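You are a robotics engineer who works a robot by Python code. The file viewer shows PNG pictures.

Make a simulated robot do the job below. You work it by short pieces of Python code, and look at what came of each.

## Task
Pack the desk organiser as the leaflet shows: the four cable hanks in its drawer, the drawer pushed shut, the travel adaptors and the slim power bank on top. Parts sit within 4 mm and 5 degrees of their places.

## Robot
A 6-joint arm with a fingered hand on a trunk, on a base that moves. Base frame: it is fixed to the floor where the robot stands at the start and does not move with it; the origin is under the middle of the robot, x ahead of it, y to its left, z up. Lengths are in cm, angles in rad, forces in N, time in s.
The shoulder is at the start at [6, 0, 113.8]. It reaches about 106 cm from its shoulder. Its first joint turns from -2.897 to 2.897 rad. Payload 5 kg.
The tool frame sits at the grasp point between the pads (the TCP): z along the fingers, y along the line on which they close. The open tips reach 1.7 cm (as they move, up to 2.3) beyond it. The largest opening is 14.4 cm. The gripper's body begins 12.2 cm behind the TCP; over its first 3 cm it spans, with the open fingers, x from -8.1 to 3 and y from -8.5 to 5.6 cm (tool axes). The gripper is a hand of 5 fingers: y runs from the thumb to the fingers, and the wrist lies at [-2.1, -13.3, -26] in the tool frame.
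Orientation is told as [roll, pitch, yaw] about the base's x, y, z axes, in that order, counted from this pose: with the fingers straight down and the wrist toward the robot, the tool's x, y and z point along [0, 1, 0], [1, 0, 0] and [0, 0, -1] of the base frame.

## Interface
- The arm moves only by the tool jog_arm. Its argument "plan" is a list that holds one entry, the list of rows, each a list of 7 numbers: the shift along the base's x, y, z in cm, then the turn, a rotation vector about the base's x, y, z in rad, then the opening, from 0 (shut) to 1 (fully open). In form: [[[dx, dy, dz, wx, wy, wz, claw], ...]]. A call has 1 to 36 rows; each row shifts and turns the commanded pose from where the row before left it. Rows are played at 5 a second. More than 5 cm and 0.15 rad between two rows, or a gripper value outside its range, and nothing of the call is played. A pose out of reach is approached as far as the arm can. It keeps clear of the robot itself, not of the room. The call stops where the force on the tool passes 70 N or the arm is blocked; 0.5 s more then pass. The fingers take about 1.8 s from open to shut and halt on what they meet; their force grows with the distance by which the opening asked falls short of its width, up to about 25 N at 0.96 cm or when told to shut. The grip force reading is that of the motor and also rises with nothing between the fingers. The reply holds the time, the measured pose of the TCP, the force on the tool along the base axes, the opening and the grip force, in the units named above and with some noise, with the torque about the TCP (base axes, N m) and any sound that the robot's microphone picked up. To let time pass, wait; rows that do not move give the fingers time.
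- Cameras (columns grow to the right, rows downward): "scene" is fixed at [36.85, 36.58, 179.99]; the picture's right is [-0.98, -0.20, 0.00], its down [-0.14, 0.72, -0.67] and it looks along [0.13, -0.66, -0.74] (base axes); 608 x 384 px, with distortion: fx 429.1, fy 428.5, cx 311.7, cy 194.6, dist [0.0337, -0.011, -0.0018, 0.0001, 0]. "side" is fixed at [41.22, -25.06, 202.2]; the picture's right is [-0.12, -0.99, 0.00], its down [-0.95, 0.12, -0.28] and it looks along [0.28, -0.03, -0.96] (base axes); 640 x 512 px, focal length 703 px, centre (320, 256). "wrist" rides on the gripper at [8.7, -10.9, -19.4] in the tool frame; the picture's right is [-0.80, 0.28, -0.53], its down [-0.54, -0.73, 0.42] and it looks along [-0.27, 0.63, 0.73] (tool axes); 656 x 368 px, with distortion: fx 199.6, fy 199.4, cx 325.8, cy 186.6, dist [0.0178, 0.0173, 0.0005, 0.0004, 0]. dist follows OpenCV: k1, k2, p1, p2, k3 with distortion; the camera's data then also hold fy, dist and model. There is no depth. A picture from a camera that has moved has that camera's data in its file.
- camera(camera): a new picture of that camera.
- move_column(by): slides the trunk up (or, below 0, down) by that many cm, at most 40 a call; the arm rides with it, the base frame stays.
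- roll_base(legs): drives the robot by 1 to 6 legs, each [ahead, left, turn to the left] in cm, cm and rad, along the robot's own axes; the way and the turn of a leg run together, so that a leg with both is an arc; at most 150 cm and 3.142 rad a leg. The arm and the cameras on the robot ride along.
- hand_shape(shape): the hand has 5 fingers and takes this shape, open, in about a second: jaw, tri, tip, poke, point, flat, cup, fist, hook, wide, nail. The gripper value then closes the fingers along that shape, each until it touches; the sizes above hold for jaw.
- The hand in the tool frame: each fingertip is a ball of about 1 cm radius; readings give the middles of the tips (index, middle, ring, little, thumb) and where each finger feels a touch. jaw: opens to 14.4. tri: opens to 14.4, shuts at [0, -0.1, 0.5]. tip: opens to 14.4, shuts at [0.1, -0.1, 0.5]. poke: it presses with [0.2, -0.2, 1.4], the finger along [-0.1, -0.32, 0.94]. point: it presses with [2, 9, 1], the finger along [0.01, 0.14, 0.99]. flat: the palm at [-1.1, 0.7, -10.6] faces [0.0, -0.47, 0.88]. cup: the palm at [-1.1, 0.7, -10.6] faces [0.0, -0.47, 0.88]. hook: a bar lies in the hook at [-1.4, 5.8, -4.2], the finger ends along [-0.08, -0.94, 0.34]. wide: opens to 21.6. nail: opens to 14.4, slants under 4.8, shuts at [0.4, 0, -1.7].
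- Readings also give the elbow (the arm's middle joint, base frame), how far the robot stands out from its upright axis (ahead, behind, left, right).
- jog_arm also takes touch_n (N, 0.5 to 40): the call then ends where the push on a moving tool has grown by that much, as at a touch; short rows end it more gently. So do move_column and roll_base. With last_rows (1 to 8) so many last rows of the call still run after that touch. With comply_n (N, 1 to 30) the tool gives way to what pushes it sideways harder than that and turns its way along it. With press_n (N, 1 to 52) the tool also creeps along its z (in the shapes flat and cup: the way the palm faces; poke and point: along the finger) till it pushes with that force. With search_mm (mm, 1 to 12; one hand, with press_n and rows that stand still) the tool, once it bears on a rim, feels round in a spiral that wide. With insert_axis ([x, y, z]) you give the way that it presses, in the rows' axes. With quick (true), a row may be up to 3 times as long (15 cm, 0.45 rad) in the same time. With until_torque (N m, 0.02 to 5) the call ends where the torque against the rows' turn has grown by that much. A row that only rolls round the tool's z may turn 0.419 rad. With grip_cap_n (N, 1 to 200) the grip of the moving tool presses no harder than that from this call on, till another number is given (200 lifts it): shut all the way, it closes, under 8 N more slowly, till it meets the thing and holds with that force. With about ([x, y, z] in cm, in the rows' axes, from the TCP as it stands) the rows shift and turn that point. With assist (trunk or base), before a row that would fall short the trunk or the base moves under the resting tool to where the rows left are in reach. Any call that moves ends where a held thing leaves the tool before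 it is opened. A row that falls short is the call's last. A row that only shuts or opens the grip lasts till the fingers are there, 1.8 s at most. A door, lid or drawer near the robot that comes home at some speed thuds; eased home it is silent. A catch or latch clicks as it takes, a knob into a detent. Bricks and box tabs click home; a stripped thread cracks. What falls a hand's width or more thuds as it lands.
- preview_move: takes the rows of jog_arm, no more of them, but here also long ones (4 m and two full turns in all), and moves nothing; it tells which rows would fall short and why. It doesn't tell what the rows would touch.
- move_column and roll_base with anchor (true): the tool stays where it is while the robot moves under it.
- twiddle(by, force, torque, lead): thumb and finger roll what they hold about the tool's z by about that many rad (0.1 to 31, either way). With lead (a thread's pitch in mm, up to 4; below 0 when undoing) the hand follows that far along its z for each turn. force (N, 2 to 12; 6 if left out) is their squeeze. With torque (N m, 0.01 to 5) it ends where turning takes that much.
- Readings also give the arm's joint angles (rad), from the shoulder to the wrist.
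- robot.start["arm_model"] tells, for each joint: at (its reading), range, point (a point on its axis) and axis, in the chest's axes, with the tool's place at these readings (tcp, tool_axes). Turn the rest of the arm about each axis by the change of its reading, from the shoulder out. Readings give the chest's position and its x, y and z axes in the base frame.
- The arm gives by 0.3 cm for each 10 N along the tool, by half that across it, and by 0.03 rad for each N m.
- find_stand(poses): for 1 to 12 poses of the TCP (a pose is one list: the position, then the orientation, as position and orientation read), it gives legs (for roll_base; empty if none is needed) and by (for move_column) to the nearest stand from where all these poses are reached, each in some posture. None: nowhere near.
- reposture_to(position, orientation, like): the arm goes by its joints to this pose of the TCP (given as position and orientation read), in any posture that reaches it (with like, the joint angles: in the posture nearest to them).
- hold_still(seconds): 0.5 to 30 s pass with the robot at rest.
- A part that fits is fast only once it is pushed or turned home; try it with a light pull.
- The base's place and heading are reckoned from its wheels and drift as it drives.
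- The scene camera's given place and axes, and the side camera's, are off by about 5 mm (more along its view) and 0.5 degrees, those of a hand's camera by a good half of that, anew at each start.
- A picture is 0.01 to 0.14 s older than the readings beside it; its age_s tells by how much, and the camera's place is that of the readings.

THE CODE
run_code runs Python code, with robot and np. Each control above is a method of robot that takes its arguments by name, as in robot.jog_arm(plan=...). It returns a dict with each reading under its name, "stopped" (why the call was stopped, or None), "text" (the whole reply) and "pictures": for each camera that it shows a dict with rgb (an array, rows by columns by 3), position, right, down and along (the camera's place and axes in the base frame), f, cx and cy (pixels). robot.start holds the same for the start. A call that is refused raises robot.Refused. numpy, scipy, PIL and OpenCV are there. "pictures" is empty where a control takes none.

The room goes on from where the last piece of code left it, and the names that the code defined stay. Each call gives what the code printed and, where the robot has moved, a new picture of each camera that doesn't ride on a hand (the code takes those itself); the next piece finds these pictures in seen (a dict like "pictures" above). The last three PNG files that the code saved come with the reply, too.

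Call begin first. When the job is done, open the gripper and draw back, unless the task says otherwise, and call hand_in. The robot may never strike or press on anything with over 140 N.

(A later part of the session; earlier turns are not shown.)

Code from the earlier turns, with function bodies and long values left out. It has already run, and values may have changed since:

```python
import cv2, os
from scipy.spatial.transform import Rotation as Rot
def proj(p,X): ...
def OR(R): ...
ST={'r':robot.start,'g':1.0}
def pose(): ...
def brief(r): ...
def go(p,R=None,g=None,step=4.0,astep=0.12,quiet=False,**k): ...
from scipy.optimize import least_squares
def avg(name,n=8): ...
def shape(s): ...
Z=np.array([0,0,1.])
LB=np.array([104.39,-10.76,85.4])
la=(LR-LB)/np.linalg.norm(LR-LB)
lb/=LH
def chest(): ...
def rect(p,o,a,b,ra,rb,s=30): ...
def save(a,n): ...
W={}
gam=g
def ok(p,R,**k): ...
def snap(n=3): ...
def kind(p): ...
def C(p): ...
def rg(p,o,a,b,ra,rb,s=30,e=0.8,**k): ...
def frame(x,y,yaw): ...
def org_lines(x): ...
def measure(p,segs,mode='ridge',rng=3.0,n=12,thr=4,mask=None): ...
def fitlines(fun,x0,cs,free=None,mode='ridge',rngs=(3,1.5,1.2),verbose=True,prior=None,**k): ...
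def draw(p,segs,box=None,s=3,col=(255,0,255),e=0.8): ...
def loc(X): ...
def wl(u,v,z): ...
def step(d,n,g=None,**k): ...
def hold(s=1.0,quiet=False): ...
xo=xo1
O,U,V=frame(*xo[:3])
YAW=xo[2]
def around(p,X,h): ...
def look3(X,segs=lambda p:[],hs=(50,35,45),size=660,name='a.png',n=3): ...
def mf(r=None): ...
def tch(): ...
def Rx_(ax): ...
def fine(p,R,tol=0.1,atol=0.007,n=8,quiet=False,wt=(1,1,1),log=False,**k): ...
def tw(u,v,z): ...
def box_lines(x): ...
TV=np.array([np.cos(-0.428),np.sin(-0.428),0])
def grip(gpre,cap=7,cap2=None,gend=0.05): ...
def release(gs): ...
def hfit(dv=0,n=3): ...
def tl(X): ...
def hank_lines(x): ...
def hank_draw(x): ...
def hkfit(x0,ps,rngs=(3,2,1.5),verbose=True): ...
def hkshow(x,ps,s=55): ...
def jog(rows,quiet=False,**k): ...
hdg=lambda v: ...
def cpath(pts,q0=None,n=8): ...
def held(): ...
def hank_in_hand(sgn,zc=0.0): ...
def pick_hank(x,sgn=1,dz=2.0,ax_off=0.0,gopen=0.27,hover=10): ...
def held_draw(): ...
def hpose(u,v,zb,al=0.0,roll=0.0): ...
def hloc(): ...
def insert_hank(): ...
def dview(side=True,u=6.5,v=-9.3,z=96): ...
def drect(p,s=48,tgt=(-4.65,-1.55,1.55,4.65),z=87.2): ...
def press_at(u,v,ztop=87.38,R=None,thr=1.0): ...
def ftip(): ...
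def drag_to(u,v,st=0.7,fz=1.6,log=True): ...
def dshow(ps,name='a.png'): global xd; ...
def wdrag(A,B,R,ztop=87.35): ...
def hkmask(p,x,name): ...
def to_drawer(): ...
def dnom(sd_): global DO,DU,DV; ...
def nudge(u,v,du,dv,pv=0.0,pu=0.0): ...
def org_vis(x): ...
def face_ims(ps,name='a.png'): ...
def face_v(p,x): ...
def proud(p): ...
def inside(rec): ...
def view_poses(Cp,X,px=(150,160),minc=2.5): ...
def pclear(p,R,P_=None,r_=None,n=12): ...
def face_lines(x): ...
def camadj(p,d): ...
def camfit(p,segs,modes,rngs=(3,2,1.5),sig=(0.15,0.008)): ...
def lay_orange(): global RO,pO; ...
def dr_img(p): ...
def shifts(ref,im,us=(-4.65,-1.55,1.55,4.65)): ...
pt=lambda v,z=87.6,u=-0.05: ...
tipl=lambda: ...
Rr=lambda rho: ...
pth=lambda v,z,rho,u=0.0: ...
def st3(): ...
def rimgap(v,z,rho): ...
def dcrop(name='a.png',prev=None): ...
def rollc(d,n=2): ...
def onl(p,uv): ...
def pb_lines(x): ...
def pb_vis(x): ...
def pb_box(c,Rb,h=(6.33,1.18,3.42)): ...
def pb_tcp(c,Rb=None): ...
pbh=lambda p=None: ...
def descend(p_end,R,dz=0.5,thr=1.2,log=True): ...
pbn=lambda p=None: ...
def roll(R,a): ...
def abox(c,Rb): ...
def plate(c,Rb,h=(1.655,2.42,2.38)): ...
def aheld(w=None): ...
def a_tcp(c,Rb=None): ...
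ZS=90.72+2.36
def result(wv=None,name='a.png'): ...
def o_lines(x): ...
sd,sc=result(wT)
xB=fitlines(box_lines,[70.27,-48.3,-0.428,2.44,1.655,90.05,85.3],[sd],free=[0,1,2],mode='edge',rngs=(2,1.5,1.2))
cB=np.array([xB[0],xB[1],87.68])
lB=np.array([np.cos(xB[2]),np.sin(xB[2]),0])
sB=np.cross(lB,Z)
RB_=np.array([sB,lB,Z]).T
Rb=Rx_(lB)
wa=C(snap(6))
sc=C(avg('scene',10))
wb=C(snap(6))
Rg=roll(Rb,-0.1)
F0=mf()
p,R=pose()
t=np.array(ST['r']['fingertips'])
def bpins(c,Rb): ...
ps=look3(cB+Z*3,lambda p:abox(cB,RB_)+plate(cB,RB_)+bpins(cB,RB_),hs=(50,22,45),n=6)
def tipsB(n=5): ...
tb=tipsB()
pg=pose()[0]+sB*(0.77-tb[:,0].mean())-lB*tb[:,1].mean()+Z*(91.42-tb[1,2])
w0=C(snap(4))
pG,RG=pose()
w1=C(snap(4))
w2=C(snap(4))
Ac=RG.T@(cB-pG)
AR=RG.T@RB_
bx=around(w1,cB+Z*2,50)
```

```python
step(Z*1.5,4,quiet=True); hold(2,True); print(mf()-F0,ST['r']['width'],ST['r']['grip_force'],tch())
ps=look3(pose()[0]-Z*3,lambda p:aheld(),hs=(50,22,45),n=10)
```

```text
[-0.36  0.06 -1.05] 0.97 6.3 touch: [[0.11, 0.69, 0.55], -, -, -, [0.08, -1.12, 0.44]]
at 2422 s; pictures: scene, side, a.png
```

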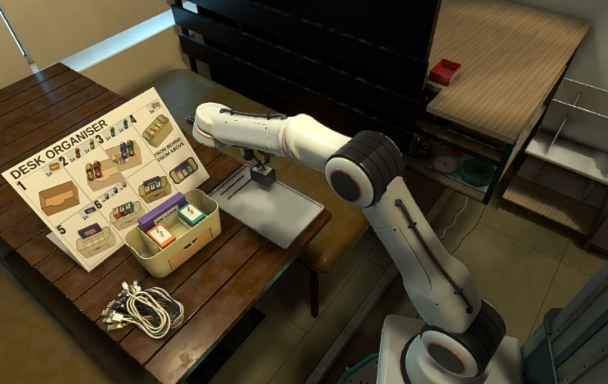

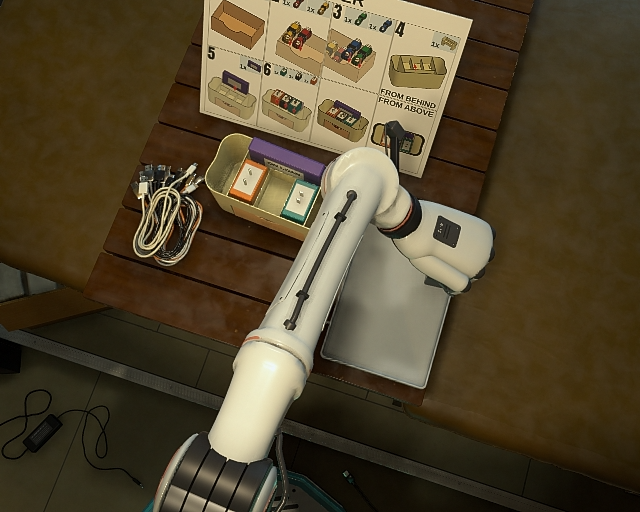

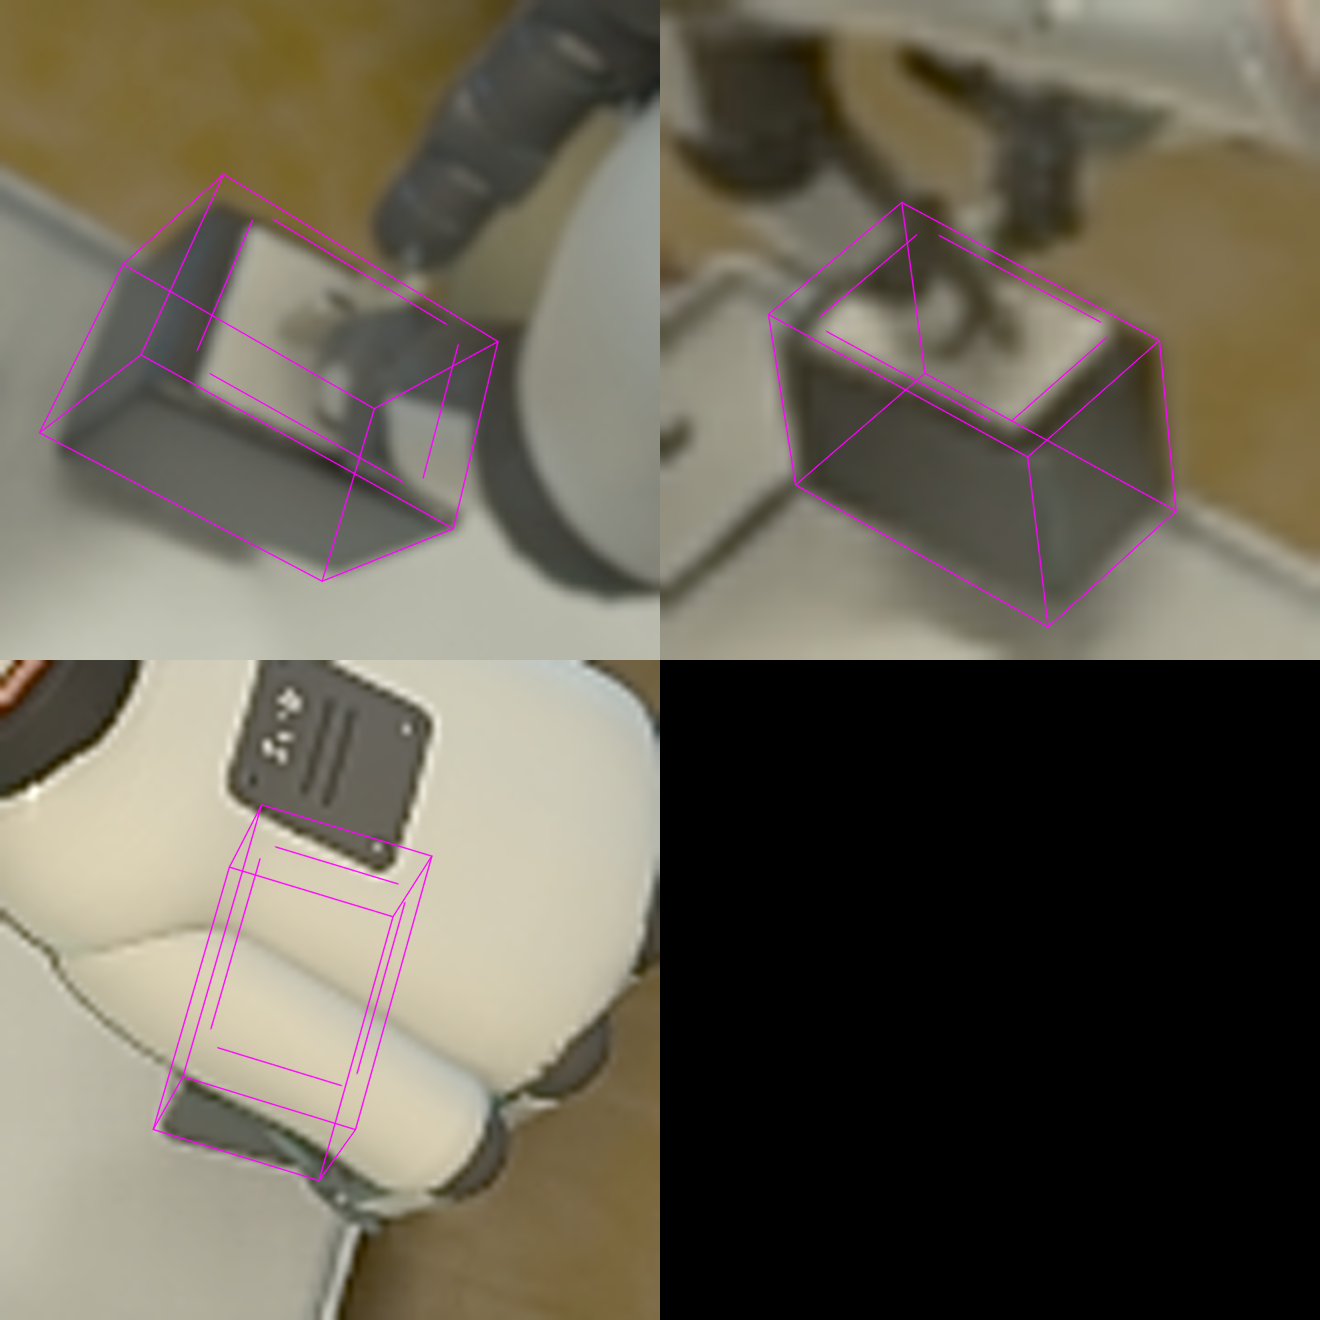

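```python
def edgesB(c,Rb,view):
    P_=lambda u,v,z:c+Rb@np.array([u,v,z]); a,b,h=1.87,3.2,2.28
    if view=='wrist':
        return [(P_(-1.4,2.42,2.38),P_(1.4,2.42,2.38)),(P_(-1.655,2.2,2.38),P_(-1.655,0.9,2.38)),(P_(1.655,2.2,2.38),P_(1.655,0.7,2.38)),
                (P_(-a,2.6,-h),P_(-a,-2.6,-h)),(P_(-1.3,b,-h),P_(1.0,b,-h)),(P_(-a,-b,-1.7),P_(-a,-b,1.2))]
    if view=='scene':
        return [(P_(-1.4,-2.42,2.38),P_(1.4,-2.42,2.38)),(P_(-1.655,1.5,2.38),P_(-1.655,-2.1,2.38)),(P_(1.655,-2.1,2.38),P_(1.655,-0.5,2.38)),
                (P_(-a,2.6,-h),P_(-a,-2.6,-h)),(P_(-1.3,-b,-h),P_(1.3,-b,-h)),(P_(-a,b,-1.7),P_(-a,b,1.2)),(P_(a,-b,-1.7),P_(a,-b,1.7))]
    return [(P_(-1.6,-b,-h),P_(0.3,-b,-h)),(P_(-a,-b,-1.8),P_(-a,-b,1.0))]
def fitB(pics,c0,R0b,prior=(0.5,0.5,0.15,0.2,0.2,0.2),show=None):
    x=np.zeros(6); PR=lambda x:(c0+R0b@x[:3],R0b@Rot.from_rotvec(x[3:]).as_matrix())
    for rg_ in (3,2,1.5):
        ms=[measure(p,edgesB(*PR(x),kind(p)),'edge',rg_) for p in pics]
        def f(y,split=False):
            res=[]
            for p,m in zip(pics,ms):
                if not m: res.append(np.zeros(0)); continue
                sg=edgesB(*PR(y),kind(p)); X=np.array([sg[k][0]+(sg[k][1]-sg[k][0])*t for k,t,_,_ in m])
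                res.append(((proj(p,X)-np.array([q[2] for q in m]))*np.array([q[3] for q in m])).sum(1))
            if split: return res
            return np.concatenate(res+[y/np.array(prior)*0.3])
        x=least_squares(f,x,loss='cauchy',f_scale=0.3).x
    print(np.round(x,3).tolist(),[(len(r_),round(float(np.median(np.abs(r_))),2)) for r_ in f(x,True) if len(r_)])
    if show: save(np.hstack([cv2.resize(draw(p,edgesB(*PR(x),kind(p)),around(p,c0,h),s=700/(2*h),e=0.6),(700,700)) for p,h in zip(pics,(50,22))]),show)
    return x
x_ref=fitB([w0,sc],cB,RB_,show='b.png'); x_refw=fitB([w0],cB,RB_)
p,R=pose(); x_now=fitB(ps[:2],p+R@Ac,R@AR,show='a.png'); x_noww=fitB(ps[:1],p+R@Ac,R@AR); print(x_now-x_ref,x_noww-x_refw)
```

```text
[-0.078, -0.068, 0.089, 0.003, -0.001, -0.012] [(41, 0.1), (84, 0.19)]
[0.013, -0.115, -0.081, 0.003, 0.009, 0.002] [(42, 0.07)]
[-0.077, -0.106, 0.054, 0.001, -0.036, 0.088] [(33, 0.07), (84, 0.11)]
[-0.182, -0.134, -0.002, -0.002, 0.001, 0.079] [(31, 0.03)]
[ 0.   -0.04 -0.04 -0.   -0.03  0.1 ] [-0.19 -0.02  0.08 -0.01 -0.01  0.08]
at 2422 s; pictures: b.png, a.png
```

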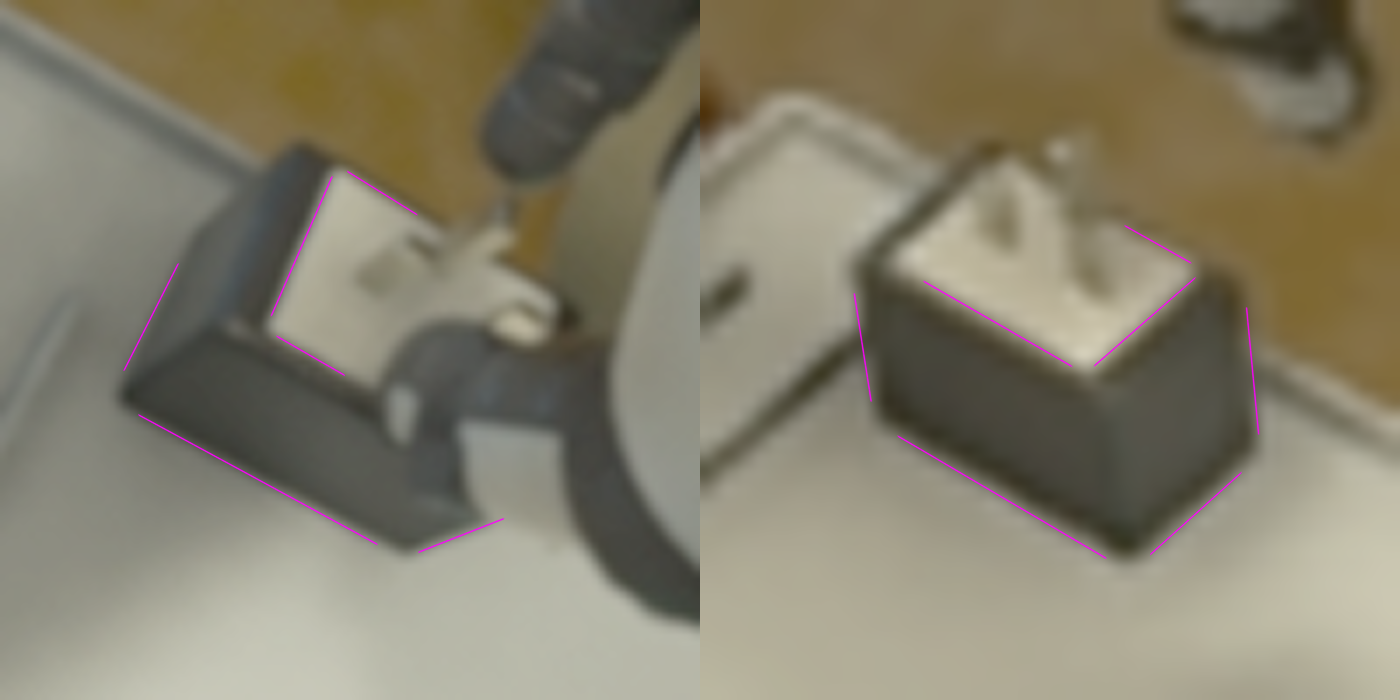

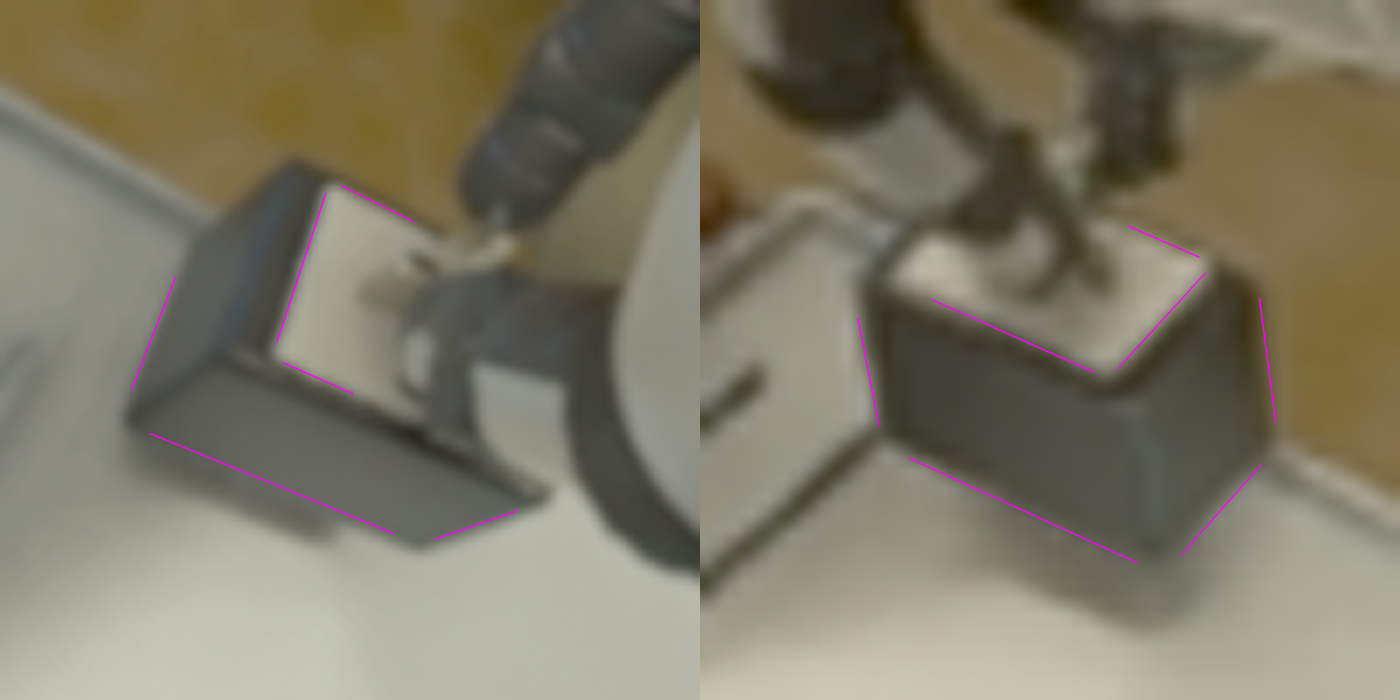

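```python
dx=np.array([-0.07,-0.04,0]); dr=np.array([0,-0.025,0.09])
Ac=Ac+AR@dx; AR=AR@Rot.from_rotvec(dr).as_matrix()
def chk():
    w=C(snap(8)); return fitB([w],w['tp']+w['tR']@Ac,w['tR']@AR),w
chk(); hold(4,True); chk()
p1,R1=a_tcp(wl(0,3.83,ZS+5.6)); print(p1,OR(R1)); cpath([(np.r_[pose()[0][:2],p1[2]+2],pose()[1]),(p1+Z*2-V*0,R1),(p1-Z*5.6,R1)])
```

```text
[-0.118, -0.078, -0.003, -0.001, 0.026, -0.009] [(31, 0.02)]
[-0.116, -0.079, -0.003, 0.0, 0.025, -0.012] [(31, 0.01)]
[ 83.86 -23.1  103.17] [-0.   -0.07 -2.17]
   [ 0.5   0.58  0.    1.14 -1.27  1.69  1.1 ] min|q5| 1.50 err 0.00 jump 0.03
   [ 0.09  1.09  0.    0.27 -2.01  2.86  0.53] min|q5| 1.50 err 0.14 jump 0.39
   [ 0.09  0.97  0.    0.66 -1.51  2.34  1.14] min|q5| 1.50 err 0.14 jump 0.39
at 2428 s; pictures: scene, side
```

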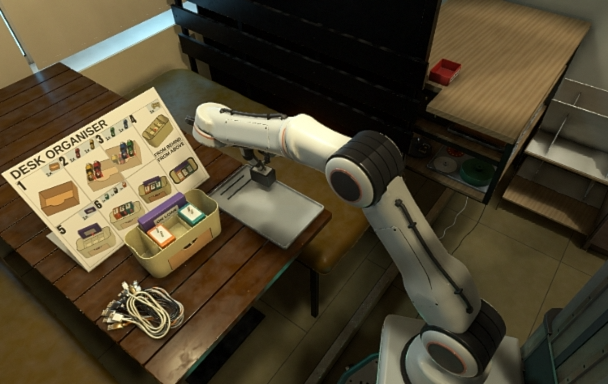

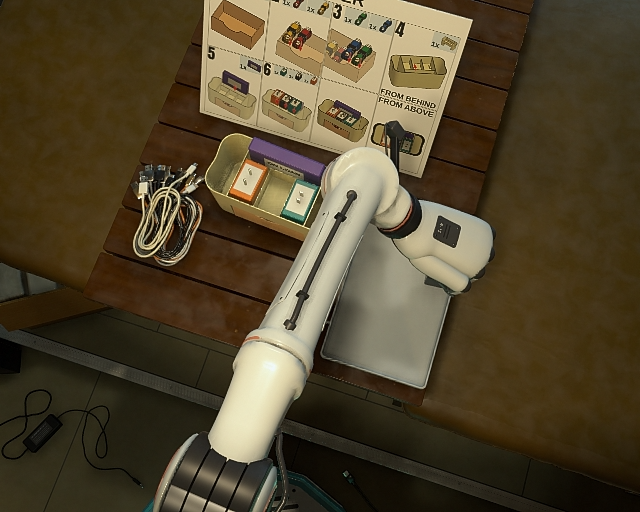

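```python
r=robot.move_column(by=9,touch_n=20); ST['r']=r; brief(r); print(chest(),tch())
cpath([(np.r_[pose()[0][:2],p1[2]+2.4],pose()[1]),(p1+Z*2.4-V*1.5,R1),(p1-Z*5.6,R1)])
assert ok(p1+Z*2.4-V*1.5,R1)
go(np.r_[pose()[0][:2],p1[2]+2.4],step=1,quiet=True); go(p1+Z*2.4-V*1.5,R1,step=1.0,astep=0.02,quiet=True); go(p1+Z*0.5,R1,step=0.6,quiet=True); fine(p1,R1); hold(1,True); Fh=mf(); print(Fh-F0,tch())
chk()
ps=look3(wl(0,3.8,97),lambda p:aheld()+org_lines(xo),hs=(65,30,45),n=8)
```

```text
pos [ 69.79 -49.01 103.56] ori [-0.001, -0.097, -1.998] F [-0.4, -0.5, -1.4] T [0.0, 0.0, 0.0] w 0.98 gf 7.7 stop None
[ 12.37  -2.99 113.3 ] touch: [[0.16, 0.57, 0.46], -, -, -, [0.08, -1.04, 0.42]]
   [ 0.5   0.62  0.    1.28 -1.22  1.52  1.3 ] min|q5| 1.49 err 0.00 jump 0.01
   [ 0.08  0.89  0.    0.82 -1.43  2.25  1.26] min|q5| 1.49 err 0.00 jump 0.13
   [ 0.09  1.    0.    0.83 -1.33  2.09  1.41] min|q5| 1.49 err 0.00 jump 0.13
fine: err [-0.07  0.02 -0.02] [-0.001, -0.0, -0.003] it 7
[-0.19  0.05 -1.28] touch: [[0.03, 0.52, 0.5], -, -, -, [0.09, -1.15, 0.48]]
[-0.104, -0.031, -0.004, 0.005, 0.014, -0.022] [(38, 0.02)]
at 2451 s; pictures: scene, side, a.png
```

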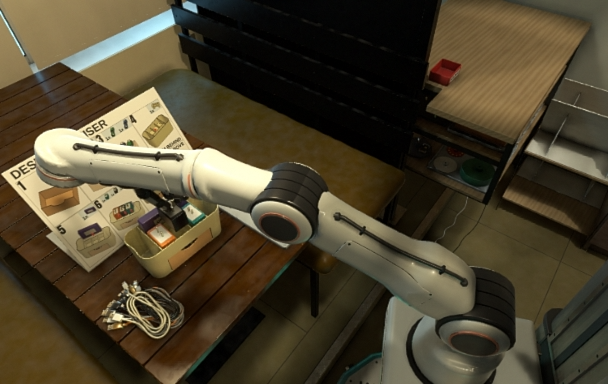

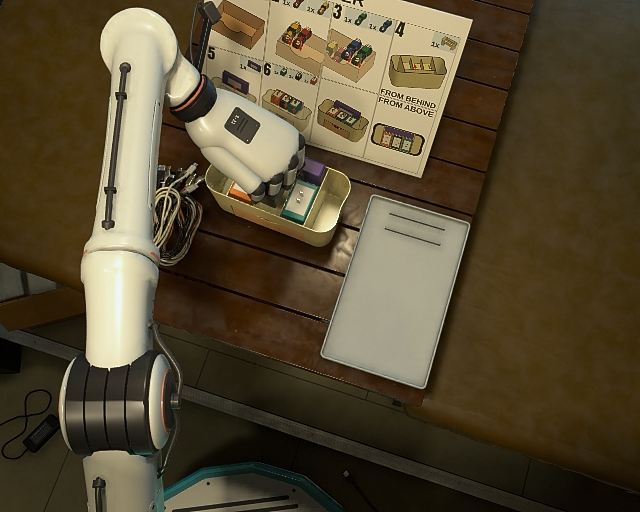

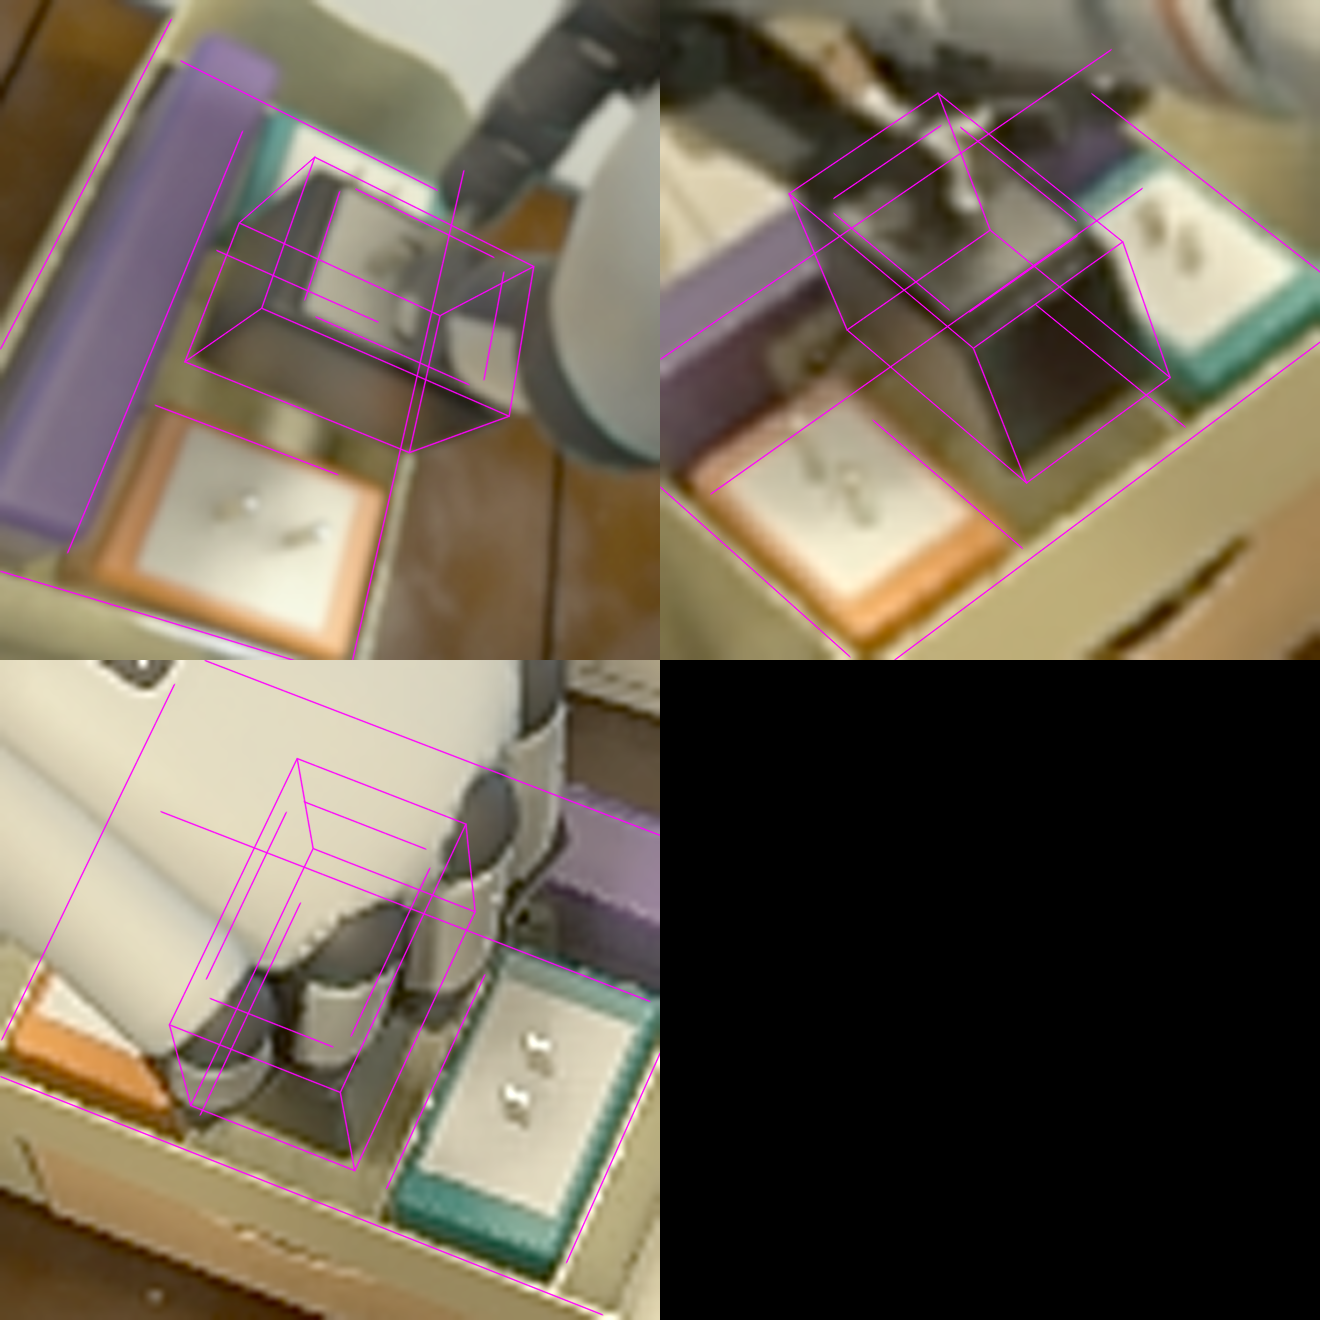

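```python
AR=AR@Rot.from_rotvec([0,0,-0.018]).as_matrix()
pe,Re=a_tcp(wl(0.03,3.8,ZS))
okk=descend(pe+Z*2.2,Re,dz=0.35,thr=1.0); print(okk,tch()); chk()
ps=look3(wl(0,3.8,95.5),lambda p:aheld()+org_lines(xo),hs=(65,30,45),n=6)
```

```text
[-0.    0.15  3.22] [-0.4 -0.3  0.1]
[-0.1   0.04  2.84] [-0.1  0.3  0.2]
[-0.05  0.07  2.53] [0.  0.  0.4]
[-0.02  0.01  2.15] [ 0.2 -0.4  0.4]
[-0.04  0.03  1.82] [-0.2 -0.2  0.3]
[ 0.04 -0.03  1.39] [0.1 0.1 0.2]
[-0.08  0.01  1.01] [-0.3  0.3  0.5]
[0.02 0.03 0.68] [-0.2 -0.2  0.1]
[ 0.03 -0.04  0.41] [-0.1 -0.2  0. ]
[-0.1  -0.03 -0.03] [-0.1  0.   0. ]
True touch: [[0.08, 0.55, 0.47], -, -, -, [-0.02, -1.2, 0.36]]
[-0.086, -0.052, -0.049, 0.038, 0.016, 0.007] [(38, 0.1)]
at 2466 s; pictures: scene, side, a.png
```

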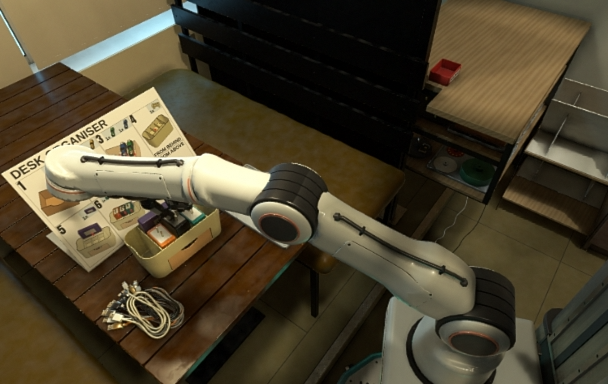

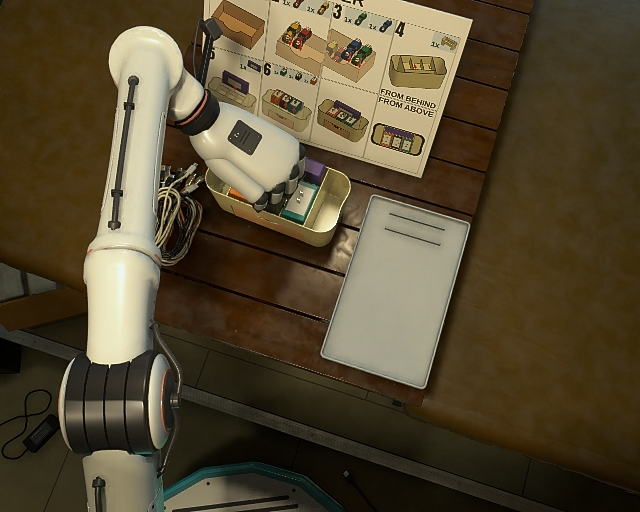

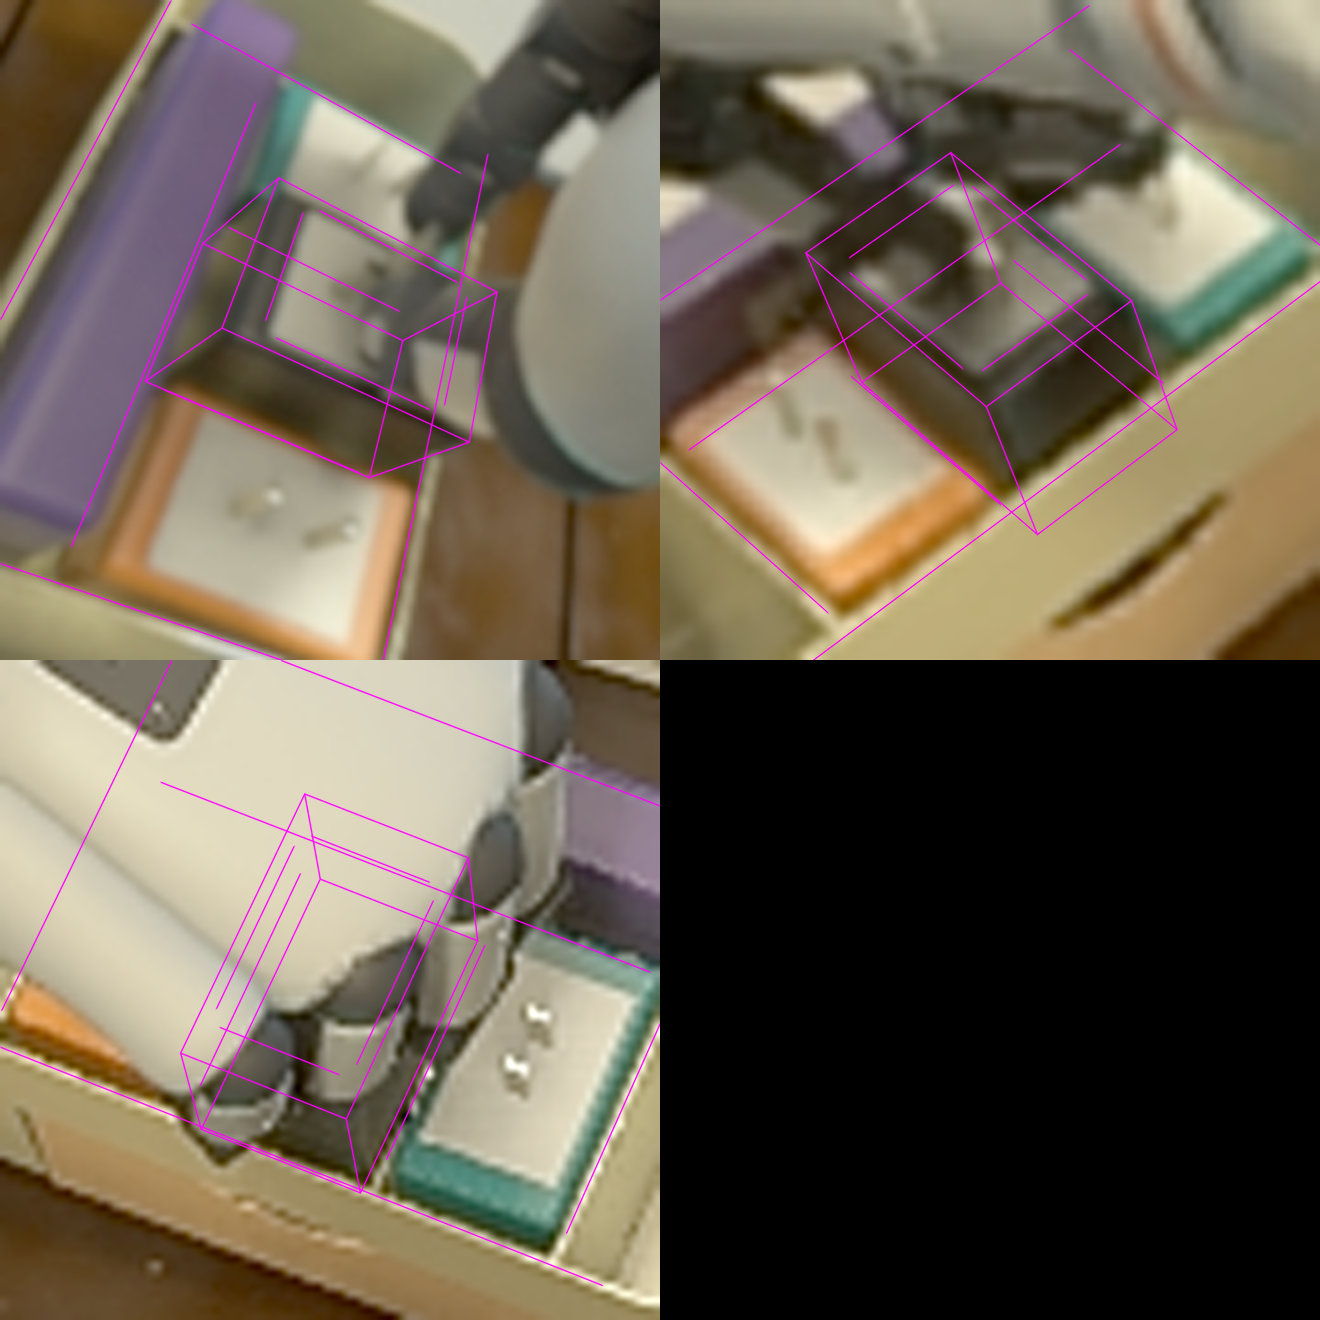

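```python
okk=descend(pe+Z*0.7,Re,dz=0.35,thr=1.1); print(okk,tch())
if okk: print(descend(pe-Z*0.4,Re,dz=0.15,thr=1.1),tch(), loc(pose()[0]+pose()[1]@Ac)-[0,0,ZS])
ps=look3(wl(0,3.8,95.5),lambda p:aheld()+org_lines(xo),hs=(65,30,45),n=6)
```

```text
[ 0.   -0.    1.22] [-0.  -0.1  0.4]
[0.03 0.07 0.83] [-0.2  0.4  0.3]
[-0.05  0.01  0.52] [-0.3 -0.1  0.1]
[ 0.02 -0.03  0.27] [-0.6 -0.2  0.2]
[ 0.08  0.04 -0.07] [-0.3 -0.2  0.4]
True touch: [[0.21, 0.42, 0.59], -, -, -, [0.06, -1.3, 0.42]]
[-0.01 -0.04  0.86] [-0.2 -0.1 -0. ]
[-0.   -0.09  0.72] [-0.5 -0.   0.3]
[ 0.02 -0.01  0.63] [ 0.2 -0.3 -0.1]
[0.15 0.13 0.33] [-0.3 -0.1  0.8]
[-0.08  0.    0.47] [0.7 0.4 2.9]
False touch: [[0.12, 0.45, 0.45], -, -, -, [-0.18, -1.03, 0.45]] [-0.03  3.81  0.07]
at 2480 s; pictures: scene, side, a.png
```

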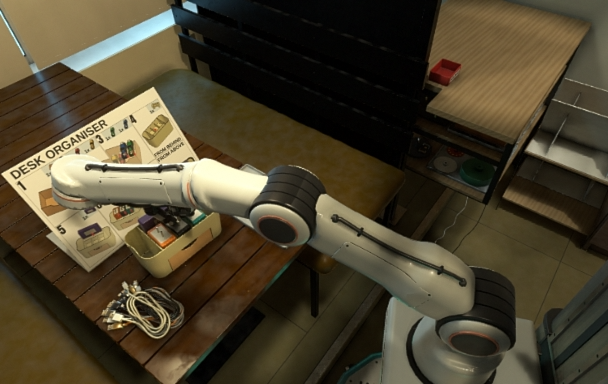

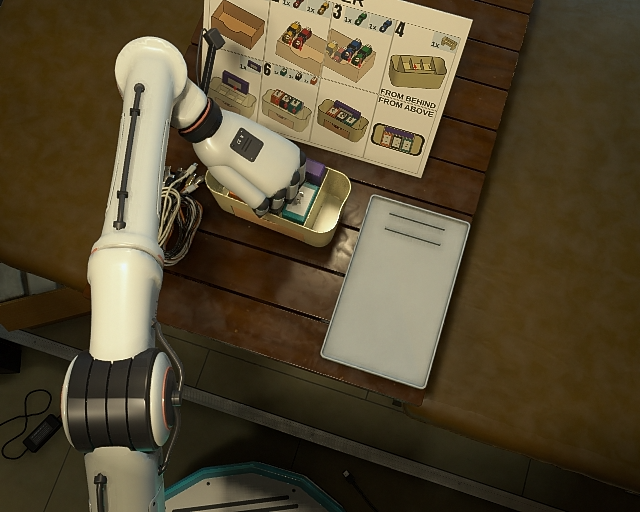

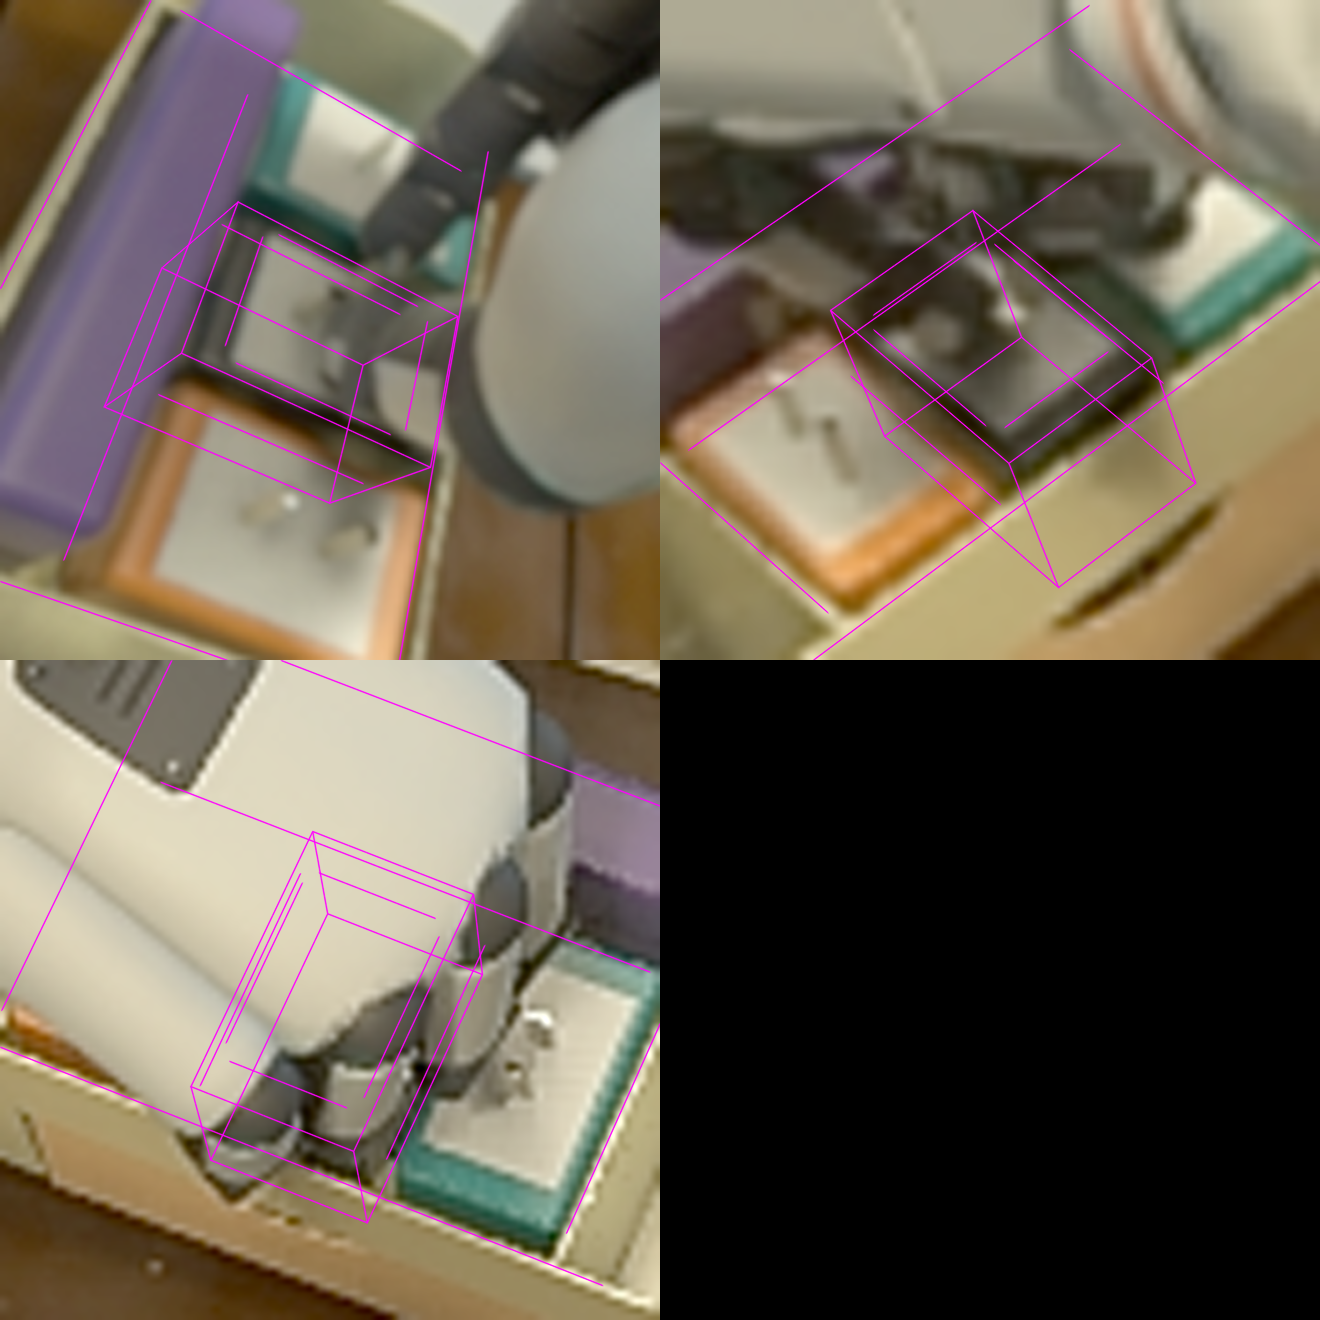

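```python
step(Z*0.05,1,quiet=True)
jog([[0,0,0,0,0,0,0.0]]*3,grip_cap_n=2,quiet=True); hold(0.8,True); print(mf()-Fh)
release([0.09,0.115,0.14]); print(mf()-Fh)
step(Z*1.5,5,quiet=True); hold(0.5,True); print(mf()-Fh,tch()); step(Z*5,5,quiet=True); wT=C(snap(4))
go(tw(3,3,108),Rx_(TV),quiet=True); go(tw(12,-2,108),Rx_(TV),quiet=True); hold(0.5,True)
sd,sc=result(wT)
```

```text
[-0.22  0.11  2.57]
released 2.18 None
[-0.36 -0.11  1.16]
[-0.36  0.04  1.52] None
housing moved du 0.05 dv -0.05 dyaw 0.000
([np.float64(0.38), np.float64(0.32)], np.float64(-0.14)) [np.float64(0.24), np.float64(0.36)]
at 2493 s; pictures: scene, side, a.png
```

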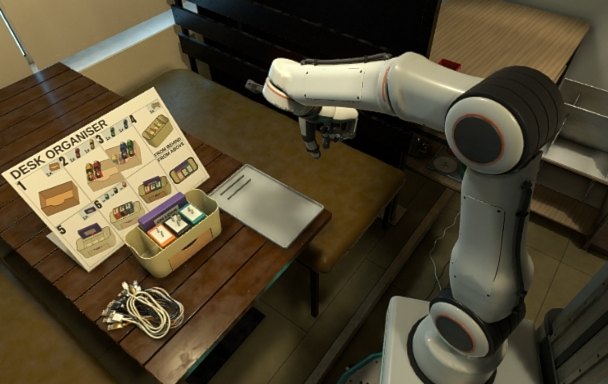

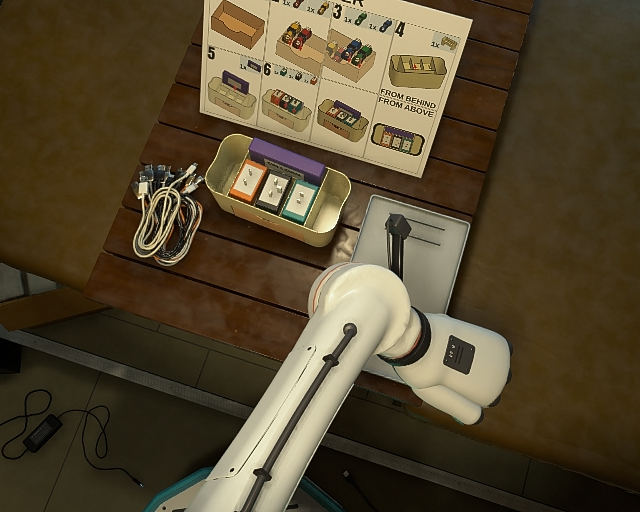

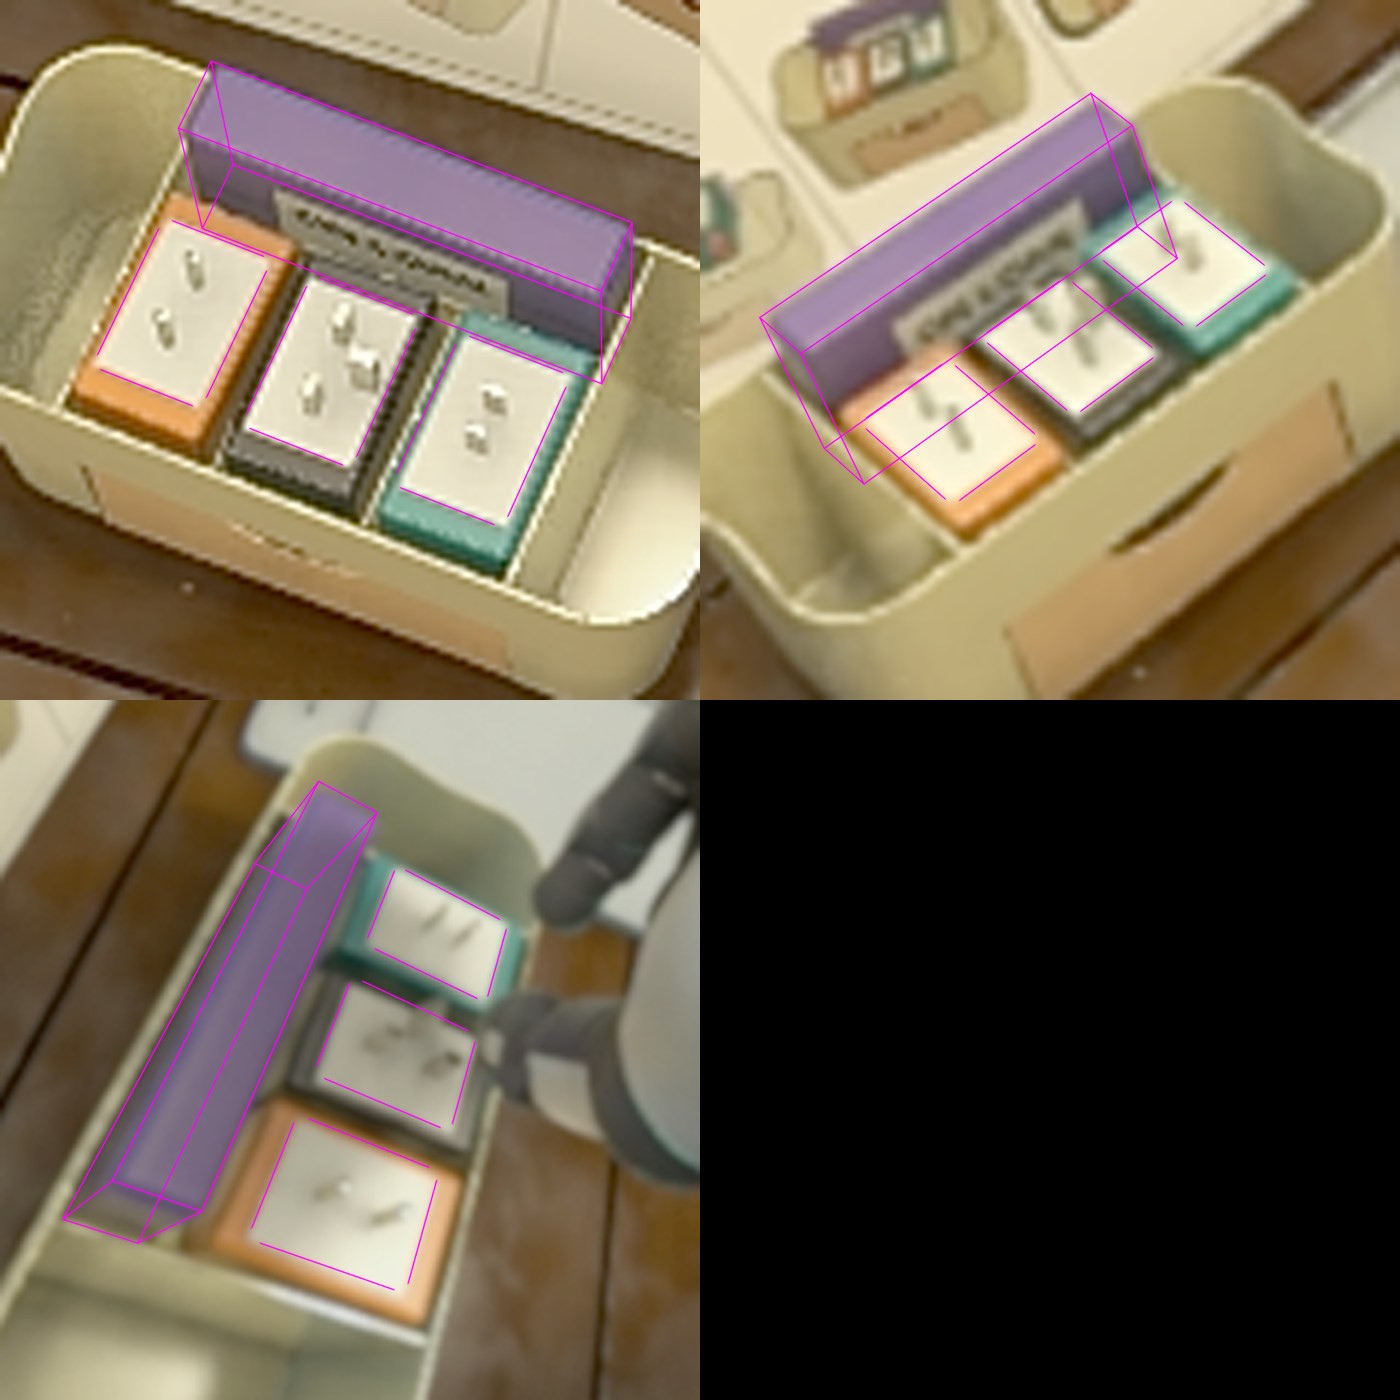

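```python
jog([[0,0,0,0,0,0,1.0]],quiet=True,grip_cap_n=200); go(tw(14,-8,112),Rx_(TV),quiet=True); hold(3,True)
print(hfit(n=8)); sd=C(avg('side',12)); sc=C(avg('scene',12)); print('drawer',proud(sd),face_v(sd,xo))
for nme,u in [('orange',-4.53),('black',0),('teal',4.53)]:
    c=wl(u,3.8,0); x=fitlines(box_lines,[c[0],c[1],YAW,2.42,1.655,95.46,90.7],[sd],free=[0,1,2],mode='edge',rngs=(2,1.5,1.2),verbose=False)
    x2=fitlines(box_lines,x,[sd,sc],free=[0,1,2,5],mode='edge',rngs=(2,1.5,1.2),verbose=False)
    print(nme,loc([x[0],x[1],0])[:2]-[u,3.8],'yaw deg %.1f'%np.degrees(x[2]-YAW),'top z %.2f'%x2[5])
c=wl(0,9.15,0); x=fitlines(pb_vis,[c[0],c[1],YAW-np.pi/2,6.3,1.12,97.55,94.5],[sd],free=[0,1,2],mode='edge',rngs=(2,1.5,1.2),verbose=False); print('bank',loc([x[0],x[1],0])[:2],'yaw deg %.1f'%np.degrees(x[2]-YAW+np.pi/2))
c0=frame(79.75,-18.86,-0.644); print('housing centre moved',np.linalg.norm((c0[0]+c0[2]*5.47-wl(0,5.47,0))[:2]),'turned deg',np.degrees(YAW+0.644))
s0=robot.start['pictures']
save(np.vstack([np.hstack([s0['side']['rgb'],sd['rgb']]),np.hstack([np.pad(s0['scene']['rgb'],((0,0),(0,32),(0,0))),np.pad(sc['rgb'],((0,0),(0,32),(0,0)))])]),'a.png')
save(np.hstack([gam(rect(sd,wl(0,0,95.2),U,V,(-12.5,12.5),(-2,12.5),28),0.8),cv2.resize(gam(rect(C(W['l5']),LB,la,lb,(30.25,39.75),(4.35,9.85),74),0.8),(700,406))]),'b.png')
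```

```text
housing moved du 0.00 dv -0.00 dyaw 0.000
drawer ([np.float64(0.38), np.float64(0.32)], np.float64(-0.14)) [np.float64(0.26), np.float64(0.38)]
orange [0.04 0.02] yaw deg -1.3 top z 95.59
black [-0.01 -0.05] yaw deg 1.4 top z 95.44
teal [0.13 0.01] yaw deg 0.7 top z 95.40
bank [0.07 9.05] yaw deg -0.8
housing centre moved 2.037273563469788 turned deg 7.611050397999144
at 2498 s; pictures: scene, side, a.png, b.png
```

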